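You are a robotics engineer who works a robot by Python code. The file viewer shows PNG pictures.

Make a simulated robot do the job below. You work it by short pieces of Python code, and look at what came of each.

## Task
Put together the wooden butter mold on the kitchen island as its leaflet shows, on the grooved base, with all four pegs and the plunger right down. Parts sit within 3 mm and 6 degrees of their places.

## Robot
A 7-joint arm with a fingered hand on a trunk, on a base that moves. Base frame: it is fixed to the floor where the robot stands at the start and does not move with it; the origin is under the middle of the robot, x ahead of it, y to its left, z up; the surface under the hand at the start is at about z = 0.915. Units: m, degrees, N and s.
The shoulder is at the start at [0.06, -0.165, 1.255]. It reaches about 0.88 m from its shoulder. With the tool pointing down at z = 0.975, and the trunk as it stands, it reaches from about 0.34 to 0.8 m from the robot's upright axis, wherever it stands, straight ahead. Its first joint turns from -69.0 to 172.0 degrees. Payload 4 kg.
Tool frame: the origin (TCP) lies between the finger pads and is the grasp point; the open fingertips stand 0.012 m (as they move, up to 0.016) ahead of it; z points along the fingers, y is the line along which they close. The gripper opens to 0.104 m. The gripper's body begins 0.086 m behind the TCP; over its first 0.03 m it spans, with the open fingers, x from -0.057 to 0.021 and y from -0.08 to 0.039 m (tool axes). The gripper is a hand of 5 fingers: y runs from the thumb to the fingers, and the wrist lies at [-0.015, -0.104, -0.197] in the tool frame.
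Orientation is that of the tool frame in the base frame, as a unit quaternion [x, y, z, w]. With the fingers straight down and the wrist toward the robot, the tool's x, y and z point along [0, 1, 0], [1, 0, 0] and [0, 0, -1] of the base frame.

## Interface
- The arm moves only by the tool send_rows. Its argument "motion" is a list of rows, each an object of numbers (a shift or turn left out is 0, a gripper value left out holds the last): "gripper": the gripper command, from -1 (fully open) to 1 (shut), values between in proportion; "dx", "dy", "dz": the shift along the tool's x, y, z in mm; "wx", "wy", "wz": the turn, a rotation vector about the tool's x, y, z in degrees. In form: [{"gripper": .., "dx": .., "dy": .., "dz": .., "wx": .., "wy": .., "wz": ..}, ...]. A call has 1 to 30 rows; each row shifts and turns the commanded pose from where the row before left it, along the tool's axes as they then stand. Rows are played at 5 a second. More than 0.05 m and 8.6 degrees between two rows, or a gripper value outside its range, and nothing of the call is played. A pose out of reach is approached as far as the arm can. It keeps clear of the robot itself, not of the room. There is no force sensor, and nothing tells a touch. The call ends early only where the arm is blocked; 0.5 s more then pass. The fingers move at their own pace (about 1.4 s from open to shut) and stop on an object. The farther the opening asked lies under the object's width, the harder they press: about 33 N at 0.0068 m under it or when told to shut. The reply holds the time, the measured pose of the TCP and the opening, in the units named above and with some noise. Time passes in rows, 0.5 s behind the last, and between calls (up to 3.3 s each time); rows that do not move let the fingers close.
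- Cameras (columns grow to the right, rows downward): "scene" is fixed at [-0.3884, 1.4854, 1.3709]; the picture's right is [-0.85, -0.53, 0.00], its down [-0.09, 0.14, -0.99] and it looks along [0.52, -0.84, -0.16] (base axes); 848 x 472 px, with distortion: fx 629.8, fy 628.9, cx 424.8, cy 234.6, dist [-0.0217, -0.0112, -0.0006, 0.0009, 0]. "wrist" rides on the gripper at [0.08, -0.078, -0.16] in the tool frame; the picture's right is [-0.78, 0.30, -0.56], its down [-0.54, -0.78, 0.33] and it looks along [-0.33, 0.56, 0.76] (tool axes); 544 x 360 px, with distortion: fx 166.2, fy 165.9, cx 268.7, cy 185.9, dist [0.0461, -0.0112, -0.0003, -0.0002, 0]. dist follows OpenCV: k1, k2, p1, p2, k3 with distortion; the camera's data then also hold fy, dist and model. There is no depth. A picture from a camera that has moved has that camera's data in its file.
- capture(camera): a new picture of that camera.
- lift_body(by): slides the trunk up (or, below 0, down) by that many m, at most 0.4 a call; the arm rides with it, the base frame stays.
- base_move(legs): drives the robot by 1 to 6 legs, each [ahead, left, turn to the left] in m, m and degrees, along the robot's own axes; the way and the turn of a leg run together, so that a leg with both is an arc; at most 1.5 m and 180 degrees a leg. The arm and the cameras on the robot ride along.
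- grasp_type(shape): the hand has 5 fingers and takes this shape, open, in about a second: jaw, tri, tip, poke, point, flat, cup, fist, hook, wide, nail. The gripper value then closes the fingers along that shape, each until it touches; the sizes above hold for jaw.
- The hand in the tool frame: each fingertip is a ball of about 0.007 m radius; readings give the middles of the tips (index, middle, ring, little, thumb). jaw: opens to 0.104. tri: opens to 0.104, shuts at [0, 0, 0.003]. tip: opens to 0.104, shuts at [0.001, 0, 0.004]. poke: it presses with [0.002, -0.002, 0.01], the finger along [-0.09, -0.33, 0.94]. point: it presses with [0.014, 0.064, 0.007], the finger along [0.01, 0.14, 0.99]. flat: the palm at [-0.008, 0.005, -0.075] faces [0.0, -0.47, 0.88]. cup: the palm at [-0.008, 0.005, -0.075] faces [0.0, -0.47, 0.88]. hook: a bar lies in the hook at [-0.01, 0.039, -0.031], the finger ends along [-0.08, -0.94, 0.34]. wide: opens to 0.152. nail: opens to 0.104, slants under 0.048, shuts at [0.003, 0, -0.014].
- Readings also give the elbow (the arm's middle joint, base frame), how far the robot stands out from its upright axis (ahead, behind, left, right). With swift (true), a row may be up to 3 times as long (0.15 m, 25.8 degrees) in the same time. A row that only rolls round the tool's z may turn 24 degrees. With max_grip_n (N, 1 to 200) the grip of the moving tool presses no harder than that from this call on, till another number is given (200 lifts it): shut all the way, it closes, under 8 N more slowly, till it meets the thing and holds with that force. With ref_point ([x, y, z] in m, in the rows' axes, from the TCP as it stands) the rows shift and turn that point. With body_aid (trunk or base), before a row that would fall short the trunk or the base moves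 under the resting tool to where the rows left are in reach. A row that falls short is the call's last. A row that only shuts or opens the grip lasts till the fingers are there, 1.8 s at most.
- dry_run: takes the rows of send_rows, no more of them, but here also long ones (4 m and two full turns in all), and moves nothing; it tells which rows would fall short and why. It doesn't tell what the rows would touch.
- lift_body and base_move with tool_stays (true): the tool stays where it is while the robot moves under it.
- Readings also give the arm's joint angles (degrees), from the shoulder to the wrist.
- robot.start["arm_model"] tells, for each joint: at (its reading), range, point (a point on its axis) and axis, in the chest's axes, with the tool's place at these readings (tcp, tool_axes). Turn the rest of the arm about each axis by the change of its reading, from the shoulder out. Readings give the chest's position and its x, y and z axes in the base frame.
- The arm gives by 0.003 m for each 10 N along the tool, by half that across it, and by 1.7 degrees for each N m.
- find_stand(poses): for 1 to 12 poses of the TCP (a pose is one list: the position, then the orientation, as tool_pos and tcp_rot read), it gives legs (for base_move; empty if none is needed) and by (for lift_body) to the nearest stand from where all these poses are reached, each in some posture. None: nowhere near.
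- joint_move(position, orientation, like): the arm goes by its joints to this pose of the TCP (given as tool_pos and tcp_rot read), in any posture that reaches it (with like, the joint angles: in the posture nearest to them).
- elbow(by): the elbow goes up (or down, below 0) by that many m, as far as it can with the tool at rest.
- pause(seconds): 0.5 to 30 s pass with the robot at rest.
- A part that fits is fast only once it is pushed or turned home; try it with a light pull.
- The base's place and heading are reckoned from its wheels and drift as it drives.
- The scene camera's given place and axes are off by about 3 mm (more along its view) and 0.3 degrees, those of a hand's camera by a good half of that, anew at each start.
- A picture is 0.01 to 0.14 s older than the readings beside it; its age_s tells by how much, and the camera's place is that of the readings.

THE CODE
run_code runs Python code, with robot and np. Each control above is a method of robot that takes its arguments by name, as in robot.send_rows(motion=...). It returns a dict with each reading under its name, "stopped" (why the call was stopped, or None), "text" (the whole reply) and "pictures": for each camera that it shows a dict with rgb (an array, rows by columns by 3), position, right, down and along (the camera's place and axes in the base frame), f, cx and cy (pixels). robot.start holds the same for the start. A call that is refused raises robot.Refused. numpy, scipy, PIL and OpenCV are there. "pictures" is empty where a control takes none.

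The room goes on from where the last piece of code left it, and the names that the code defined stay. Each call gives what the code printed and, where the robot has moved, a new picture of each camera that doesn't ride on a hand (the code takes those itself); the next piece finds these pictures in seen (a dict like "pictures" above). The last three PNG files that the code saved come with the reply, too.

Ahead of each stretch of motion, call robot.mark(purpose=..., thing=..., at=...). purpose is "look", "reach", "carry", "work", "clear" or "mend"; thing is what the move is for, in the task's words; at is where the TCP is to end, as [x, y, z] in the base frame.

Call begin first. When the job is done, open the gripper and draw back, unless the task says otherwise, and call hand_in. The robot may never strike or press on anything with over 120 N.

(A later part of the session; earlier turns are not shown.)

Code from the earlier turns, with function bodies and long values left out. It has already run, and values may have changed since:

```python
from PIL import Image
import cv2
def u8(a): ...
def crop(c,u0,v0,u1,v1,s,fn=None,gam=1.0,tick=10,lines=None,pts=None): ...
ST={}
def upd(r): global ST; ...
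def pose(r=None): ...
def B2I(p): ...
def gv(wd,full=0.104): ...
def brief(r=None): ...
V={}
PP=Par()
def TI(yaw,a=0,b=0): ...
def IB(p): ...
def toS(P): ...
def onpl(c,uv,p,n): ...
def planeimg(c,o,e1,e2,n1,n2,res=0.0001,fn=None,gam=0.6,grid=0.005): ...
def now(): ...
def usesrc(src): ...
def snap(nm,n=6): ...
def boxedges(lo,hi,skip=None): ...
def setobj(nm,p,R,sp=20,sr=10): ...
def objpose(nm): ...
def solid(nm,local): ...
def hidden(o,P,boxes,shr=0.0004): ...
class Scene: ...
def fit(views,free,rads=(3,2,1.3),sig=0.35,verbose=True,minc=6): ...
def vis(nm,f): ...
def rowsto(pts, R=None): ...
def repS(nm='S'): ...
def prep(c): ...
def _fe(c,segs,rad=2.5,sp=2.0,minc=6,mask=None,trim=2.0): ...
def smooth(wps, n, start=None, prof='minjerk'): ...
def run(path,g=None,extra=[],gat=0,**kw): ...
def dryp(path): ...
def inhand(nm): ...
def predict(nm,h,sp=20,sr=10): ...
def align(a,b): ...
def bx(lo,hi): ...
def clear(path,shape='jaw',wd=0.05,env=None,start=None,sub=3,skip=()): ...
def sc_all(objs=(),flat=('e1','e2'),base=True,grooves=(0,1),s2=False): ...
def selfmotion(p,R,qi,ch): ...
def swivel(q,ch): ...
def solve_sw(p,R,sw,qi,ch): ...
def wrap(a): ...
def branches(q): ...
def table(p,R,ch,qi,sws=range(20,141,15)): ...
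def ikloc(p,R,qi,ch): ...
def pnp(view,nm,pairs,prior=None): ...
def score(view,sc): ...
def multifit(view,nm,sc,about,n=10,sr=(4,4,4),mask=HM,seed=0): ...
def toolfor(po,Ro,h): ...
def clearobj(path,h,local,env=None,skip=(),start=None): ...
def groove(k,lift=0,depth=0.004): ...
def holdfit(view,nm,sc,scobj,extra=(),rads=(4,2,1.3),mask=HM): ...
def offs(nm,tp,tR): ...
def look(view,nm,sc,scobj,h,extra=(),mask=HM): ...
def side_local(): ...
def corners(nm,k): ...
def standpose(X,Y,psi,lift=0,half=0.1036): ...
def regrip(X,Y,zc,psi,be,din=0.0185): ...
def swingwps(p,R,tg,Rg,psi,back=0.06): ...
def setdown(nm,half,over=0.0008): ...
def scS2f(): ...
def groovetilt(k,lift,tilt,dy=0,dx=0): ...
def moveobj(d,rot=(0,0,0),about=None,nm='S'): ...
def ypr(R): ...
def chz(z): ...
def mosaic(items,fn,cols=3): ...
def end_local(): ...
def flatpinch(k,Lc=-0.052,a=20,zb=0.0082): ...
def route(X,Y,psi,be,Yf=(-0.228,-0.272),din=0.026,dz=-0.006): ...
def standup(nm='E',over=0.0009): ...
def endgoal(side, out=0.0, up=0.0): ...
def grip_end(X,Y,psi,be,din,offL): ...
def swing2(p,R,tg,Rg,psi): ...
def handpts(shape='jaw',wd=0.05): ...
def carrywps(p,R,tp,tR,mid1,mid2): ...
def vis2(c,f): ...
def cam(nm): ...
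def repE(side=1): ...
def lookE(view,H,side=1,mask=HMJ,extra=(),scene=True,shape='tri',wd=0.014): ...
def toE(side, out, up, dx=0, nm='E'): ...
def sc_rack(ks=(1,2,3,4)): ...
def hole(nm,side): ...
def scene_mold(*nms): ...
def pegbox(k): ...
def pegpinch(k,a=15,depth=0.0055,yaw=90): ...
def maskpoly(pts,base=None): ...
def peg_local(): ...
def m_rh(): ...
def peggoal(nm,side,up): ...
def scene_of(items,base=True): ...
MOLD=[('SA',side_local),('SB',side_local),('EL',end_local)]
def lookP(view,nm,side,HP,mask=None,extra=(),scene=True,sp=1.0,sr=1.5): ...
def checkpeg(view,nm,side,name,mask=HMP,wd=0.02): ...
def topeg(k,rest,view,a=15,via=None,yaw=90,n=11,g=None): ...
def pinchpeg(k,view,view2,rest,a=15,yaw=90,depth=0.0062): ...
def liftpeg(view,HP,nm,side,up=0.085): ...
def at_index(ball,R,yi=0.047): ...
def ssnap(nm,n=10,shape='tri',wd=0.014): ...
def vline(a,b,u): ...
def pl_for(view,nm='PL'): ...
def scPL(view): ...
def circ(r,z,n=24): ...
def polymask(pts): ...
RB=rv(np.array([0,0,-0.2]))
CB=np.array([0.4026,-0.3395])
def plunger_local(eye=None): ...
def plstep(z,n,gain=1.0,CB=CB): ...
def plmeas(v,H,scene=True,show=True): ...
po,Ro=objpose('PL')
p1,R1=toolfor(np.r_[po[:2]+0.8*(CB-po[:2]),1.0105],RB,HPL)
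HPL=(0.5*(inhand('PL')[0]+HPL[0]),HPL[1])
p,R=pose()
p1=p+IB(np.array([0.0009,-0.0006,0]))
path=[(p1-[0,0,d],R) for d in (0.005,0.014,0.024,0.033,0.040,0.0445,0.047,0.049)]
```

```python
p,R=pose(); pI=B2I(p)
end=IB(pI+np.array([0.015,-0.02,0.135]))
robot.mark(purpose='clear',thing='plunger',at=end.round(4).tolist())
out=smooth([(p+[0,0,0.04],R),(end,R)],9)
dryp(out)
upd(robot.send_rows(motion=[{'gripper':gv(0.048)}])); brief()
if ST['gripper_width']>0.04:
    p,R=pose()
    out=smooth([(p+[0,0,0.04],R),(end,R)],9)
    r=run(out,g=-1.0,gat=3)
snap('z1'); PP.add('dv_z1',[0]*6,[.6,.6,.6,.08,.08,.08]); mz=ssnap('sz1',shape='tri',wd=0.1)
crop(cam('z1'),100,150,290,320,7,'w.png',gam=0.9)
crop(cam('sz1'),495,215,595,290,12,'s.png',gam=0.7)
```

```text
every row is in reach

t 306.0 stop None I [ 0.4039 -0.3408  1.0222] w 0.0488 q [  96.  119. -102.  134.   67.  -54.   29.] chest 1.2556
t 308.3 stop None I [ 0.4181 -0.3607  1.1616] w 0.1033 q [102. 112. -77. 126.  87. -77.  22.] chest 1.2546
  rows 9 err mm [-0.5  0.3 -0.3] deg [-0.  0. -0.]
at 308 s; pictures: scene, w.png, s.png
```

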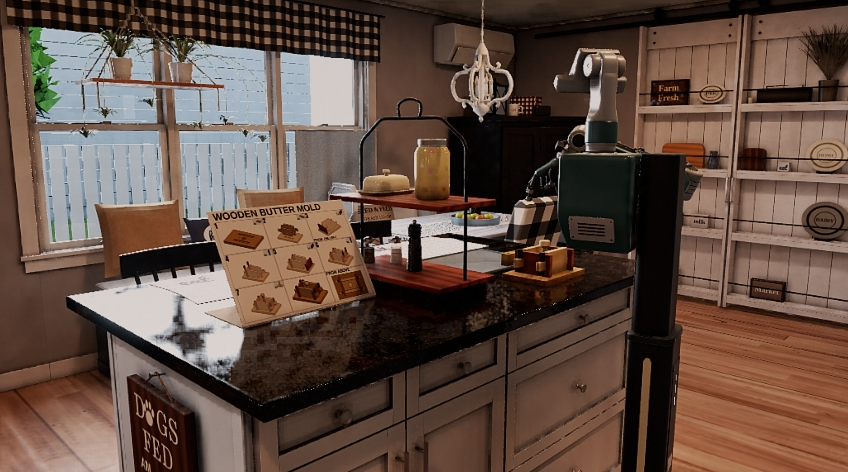

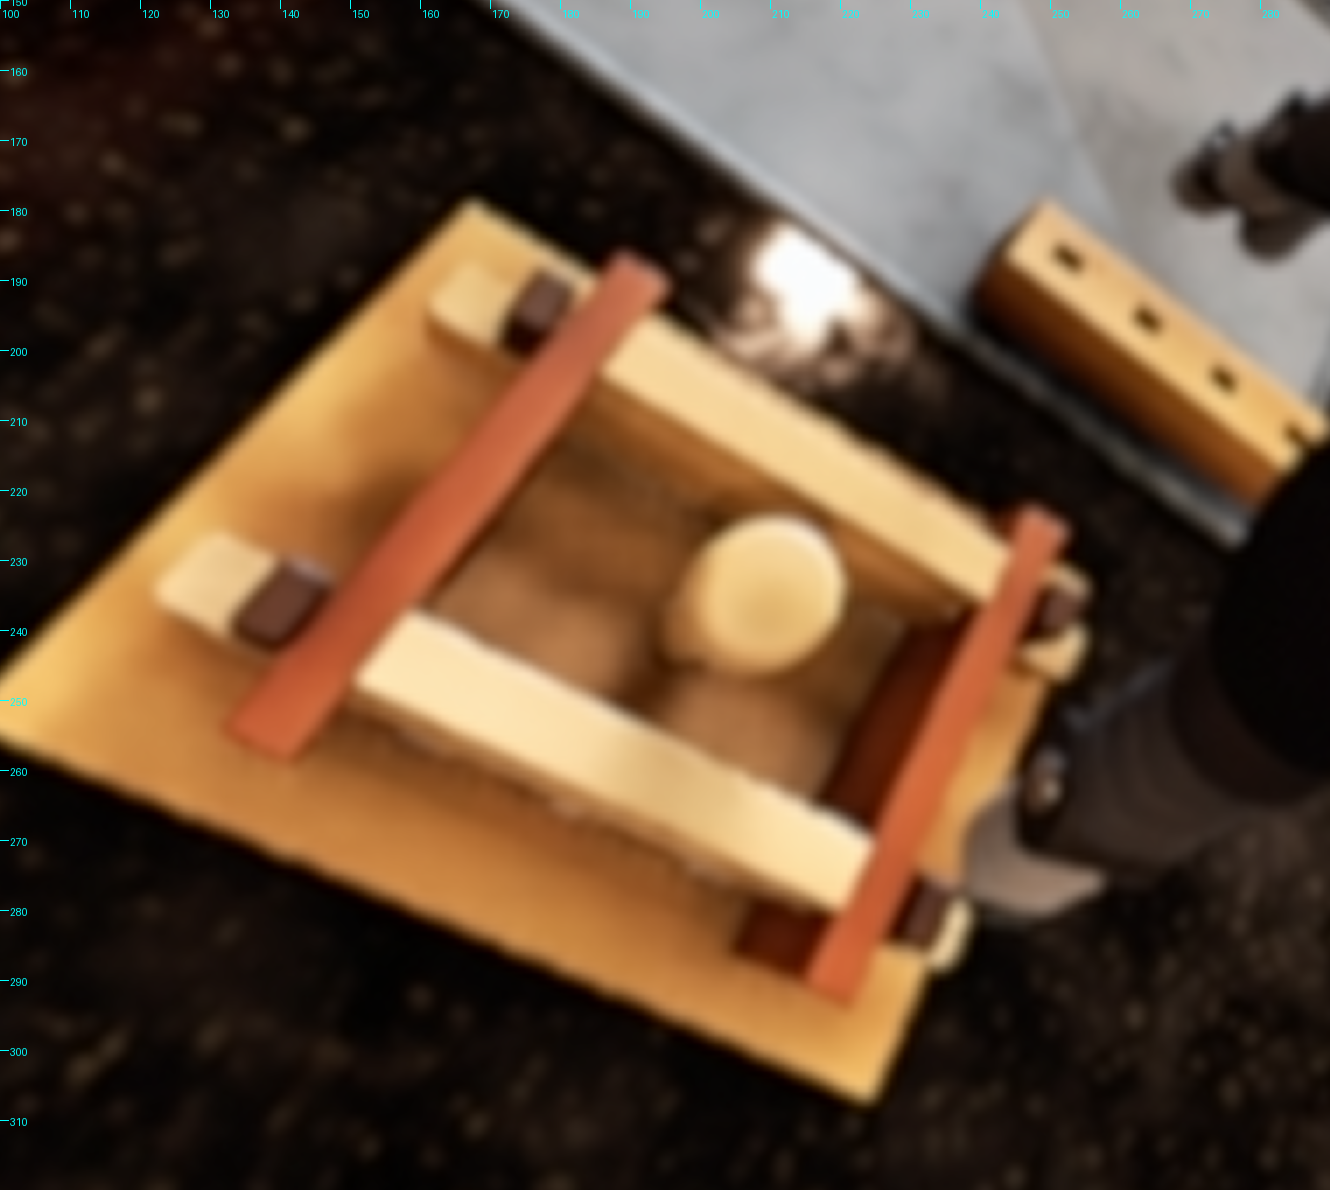

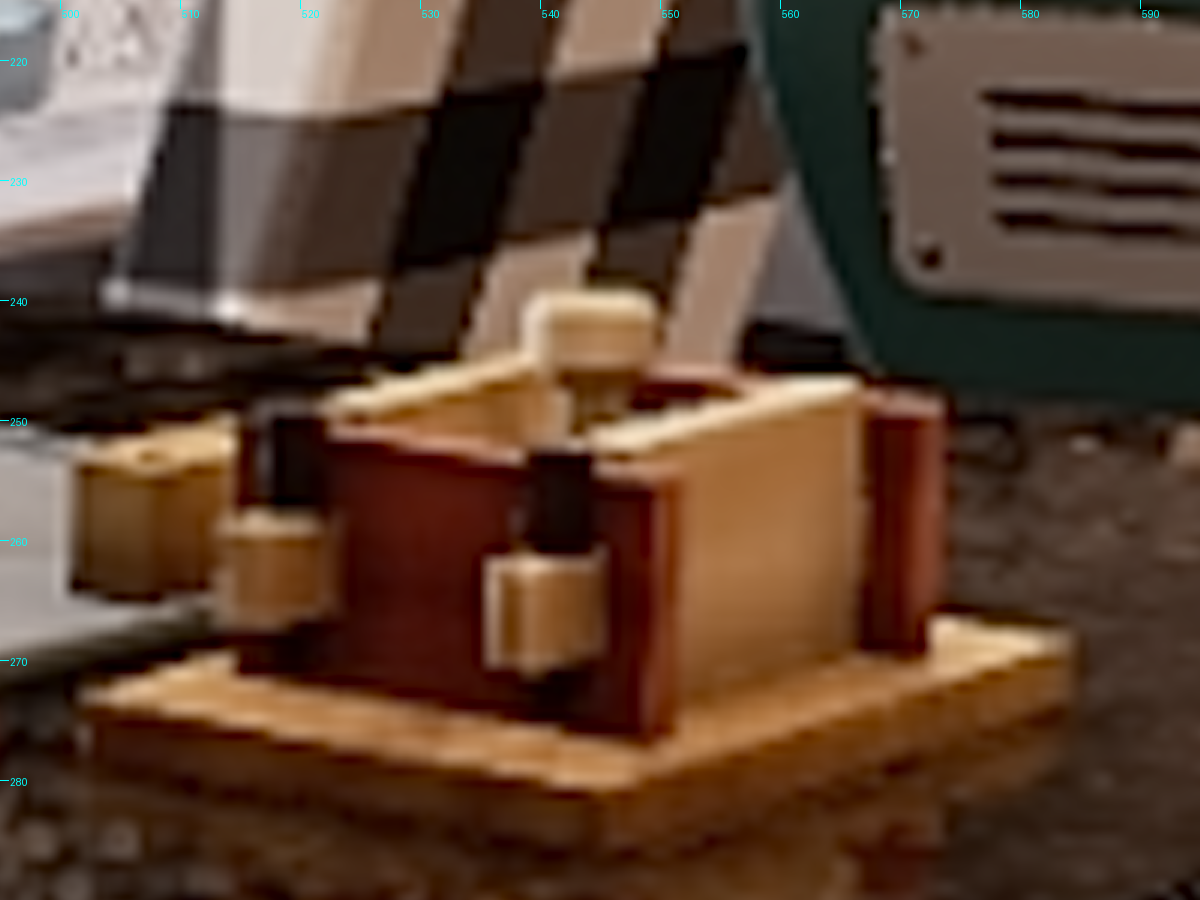

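```python
names=[n for n,_ in MOLD]
before={n:objpose(n) for n in names}
for n in names: setobj(n,*before[n],1.5,1.0)
po,Ro=objpose('PL'); setobj('PL',np.r_[po[:2],0.934],RB,3,1.0)
Sz=scene_of(MOLD+[('PL',pl_for('z1'))]); Ssz=scene_of(MOLD+[('PL',pl_for('sz1'))])
HMZ=polymask([(236,268),(250,248),(268,243),(280,215),(300,200),(300,290),(240,283)])
fit({'z1':(Sz,HMZ),'sz1':(Ssz,mz)},['dv_z1'],rads=(2,1.3),verbose=0)
fit({'z1':(Sz,HMZ),'sz1':(Ssz,mz)},names+['PL','dv_z1'],rads=(2,1.5,1.3))
for n in names: print(n,'change mm',((objpose(n)[0]-before[n][0])*1000).round(1))
print('PL',(objpose('PL')[0]*1000).round(1))
a=crop(cam('z1'),100,170,270,315,6,gam=0.9,lines=vis('z1',Sz)); b=crop(cam('sz1'),500,230,590,285,11,gam=0.7,lines=vis('sz1',Ssz)); a.save('w.png'); b.save('s.png')
s0=robot.start['pictures']['scene']['rgb'].astype(float); s1=V['sz1']['rgb'].astype(float)
d=np.abs(cv2.GaussianBlur(s1,(0,0),1)-cv2.GaussianBlur(s0,(0,0),1)).max(2)
Image.fromarray(np.vstack([u8(s0),np.repeat(u8(d*4)[...,None],3,2)])).resize((1272,1416)).save('o.png')
```

```text
z1 333 med|e| 0.1
sz1 123 med|e| 0.1
SA [442.22, -339.72, 968.13, 0.12, 0.16, 0.07] +- [0.42, 0.81, 1.03, 0.74, 0.45, 0.27]
SB [362.58, -339.13, 968.3, 0.21, 0.09, 0.07] +- [0.19, 0.39, 0.7, 0.53, 0.18, 0.17]
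EL [402.33, -273.42, 967.2, 0.29, -0.06, 0.59] +- [0.5, 0.54, 0.46, 0.86, 0.6, 0.31]
P1 [442.89, -258.42, 979.96, -0.26, 0.2, 0.04] +- [0.99, 0.65, 1.45, 0.94, 0.96, 0.99]
P2 [362.13, -258.07, 979.45, -0.07, -0.1, 0.03] +- [1.01, 0.58, 1.49, 0.94, 0.99, 0.98]
ER [401.77, -406.77, 967.64, 0.87, -0.09, 0.07] +- [0.55, 0.57, 1.14, 0.57, 0.79, 0.42]
P3 [442.43, -420.34, 980.12, -0.14, -0.04, -0.06] +- [0.93, 0.94, 1.41, 0.96, 0.99, 1.0]
P4 [361.22, -420.18, 979.25, 0.14, -0.24, 0.01] +- [1.03, 0.83, 1.39, 0.95, 0.97, 1.0]
PL [404.55, -340.01, 934.37, 0.14, -0.7, -0.41] +- [0.86, 0.87, 2.7, 0.34, 0.42, 0.55]
SA change mm [-0.4 -0.4  0.3]
SB change mm [-0.1 -0.2  0.6]
EL change mm [ 0.9 -1.1 -0.4]
P1 change mm [0.7 0.7 0.5]
P2 change mm [-0.4  0.3 -0. ]
ER change mm [ 0.1 -0.1  0. ]
P3 change mm [-0.2  0.6 -0.3]
P4 change mm [-1.  -0.3 -0. ]
PL [ 404.6 -340.   934.4]
at 308 s; pictures: w.png, s.png, o.png
```

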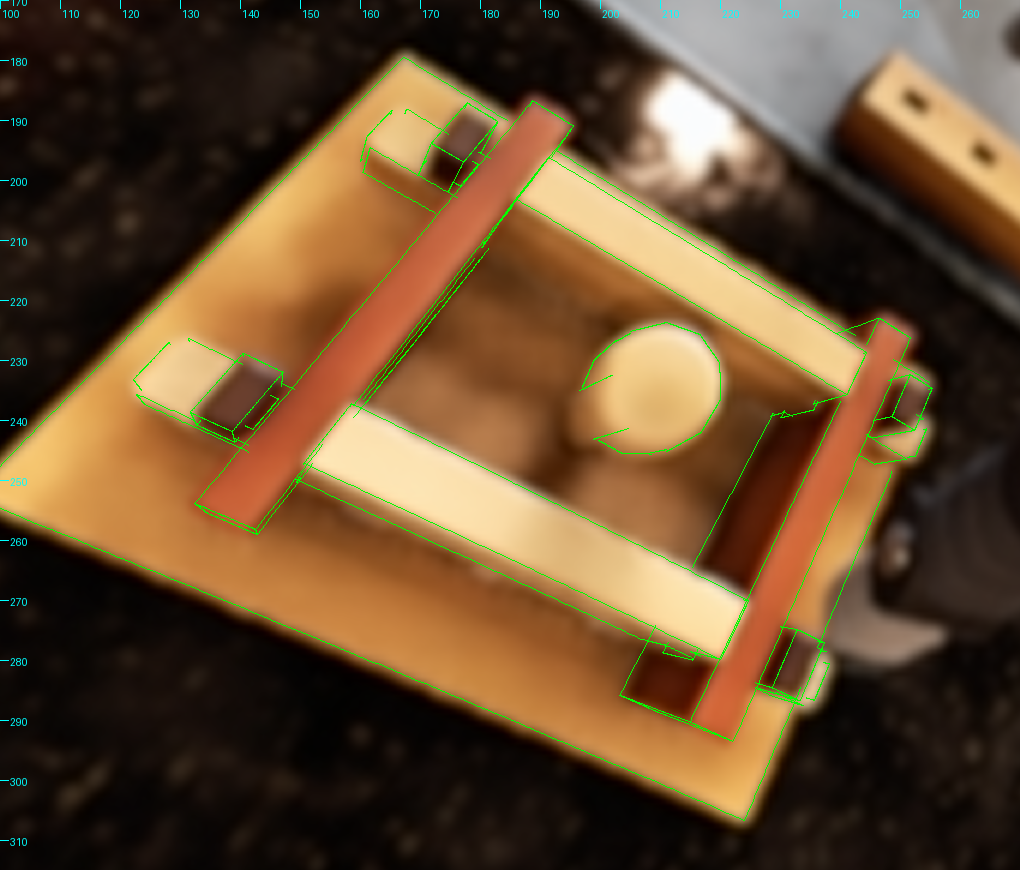

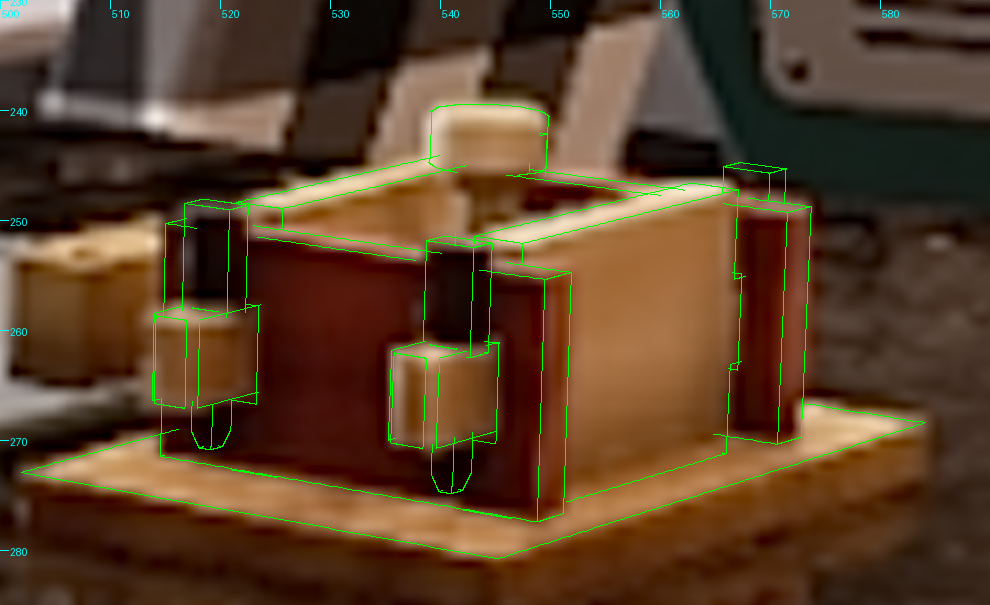

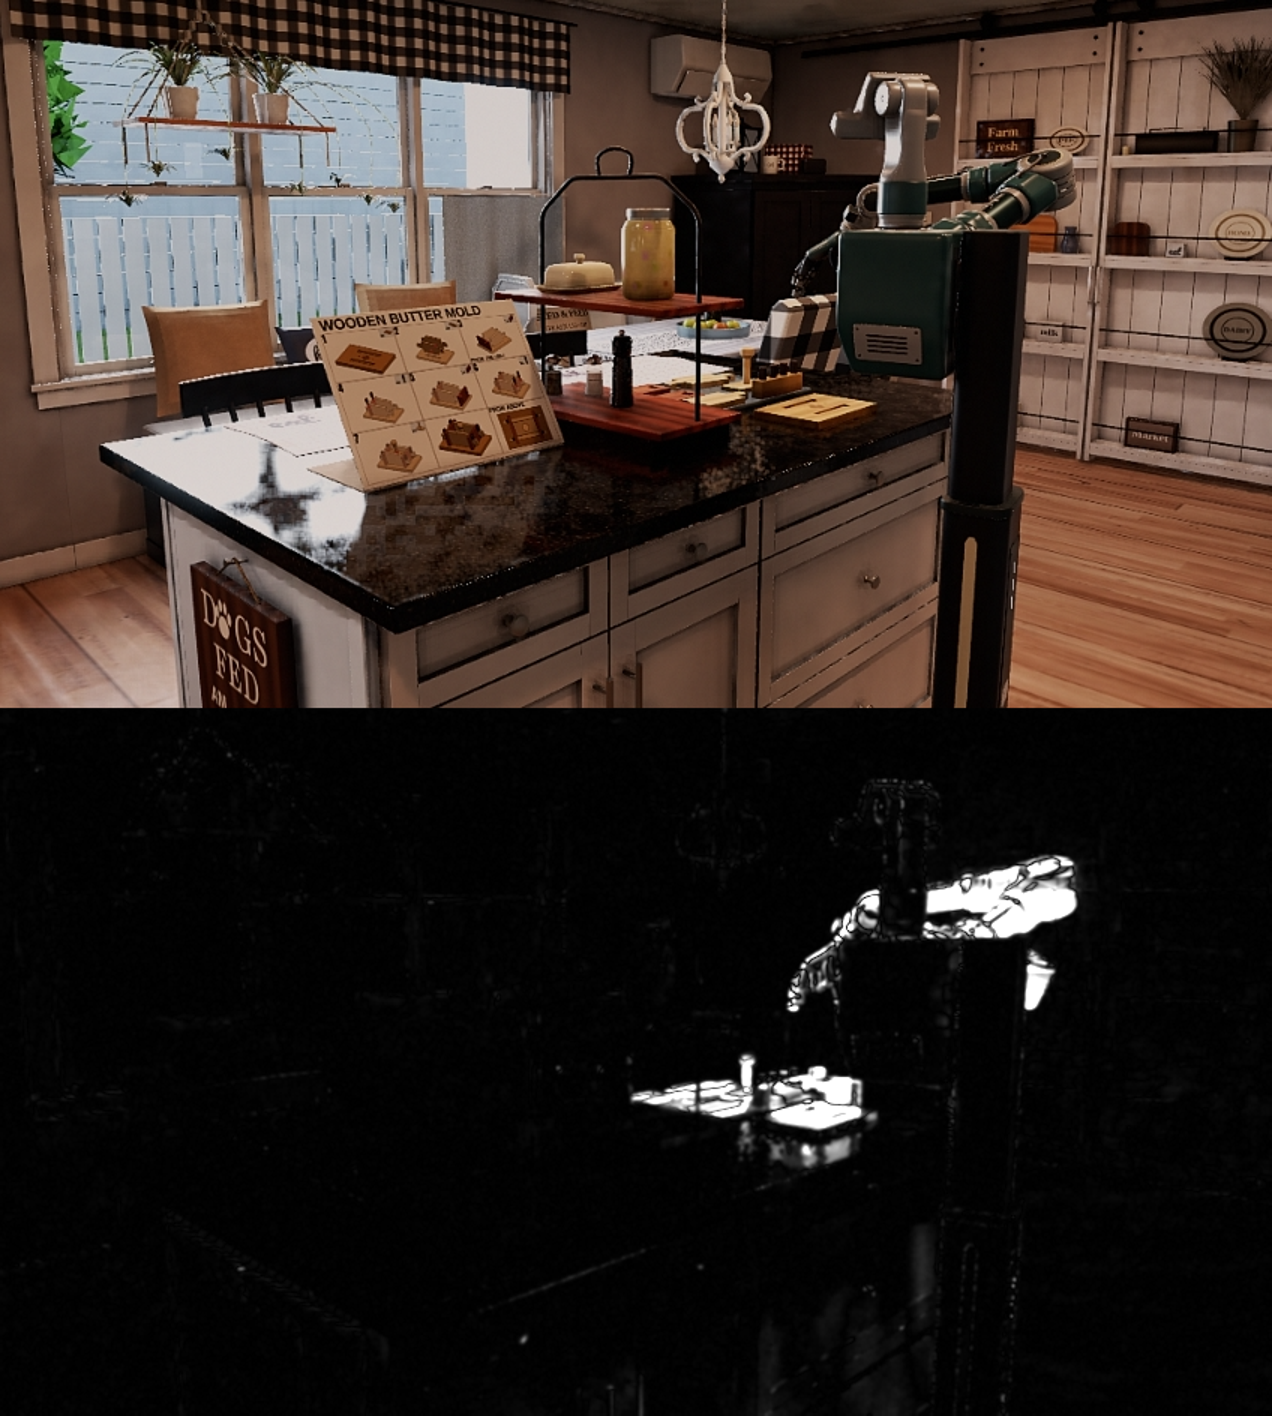

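Request:
hand_in()

```text
Handed in.
```

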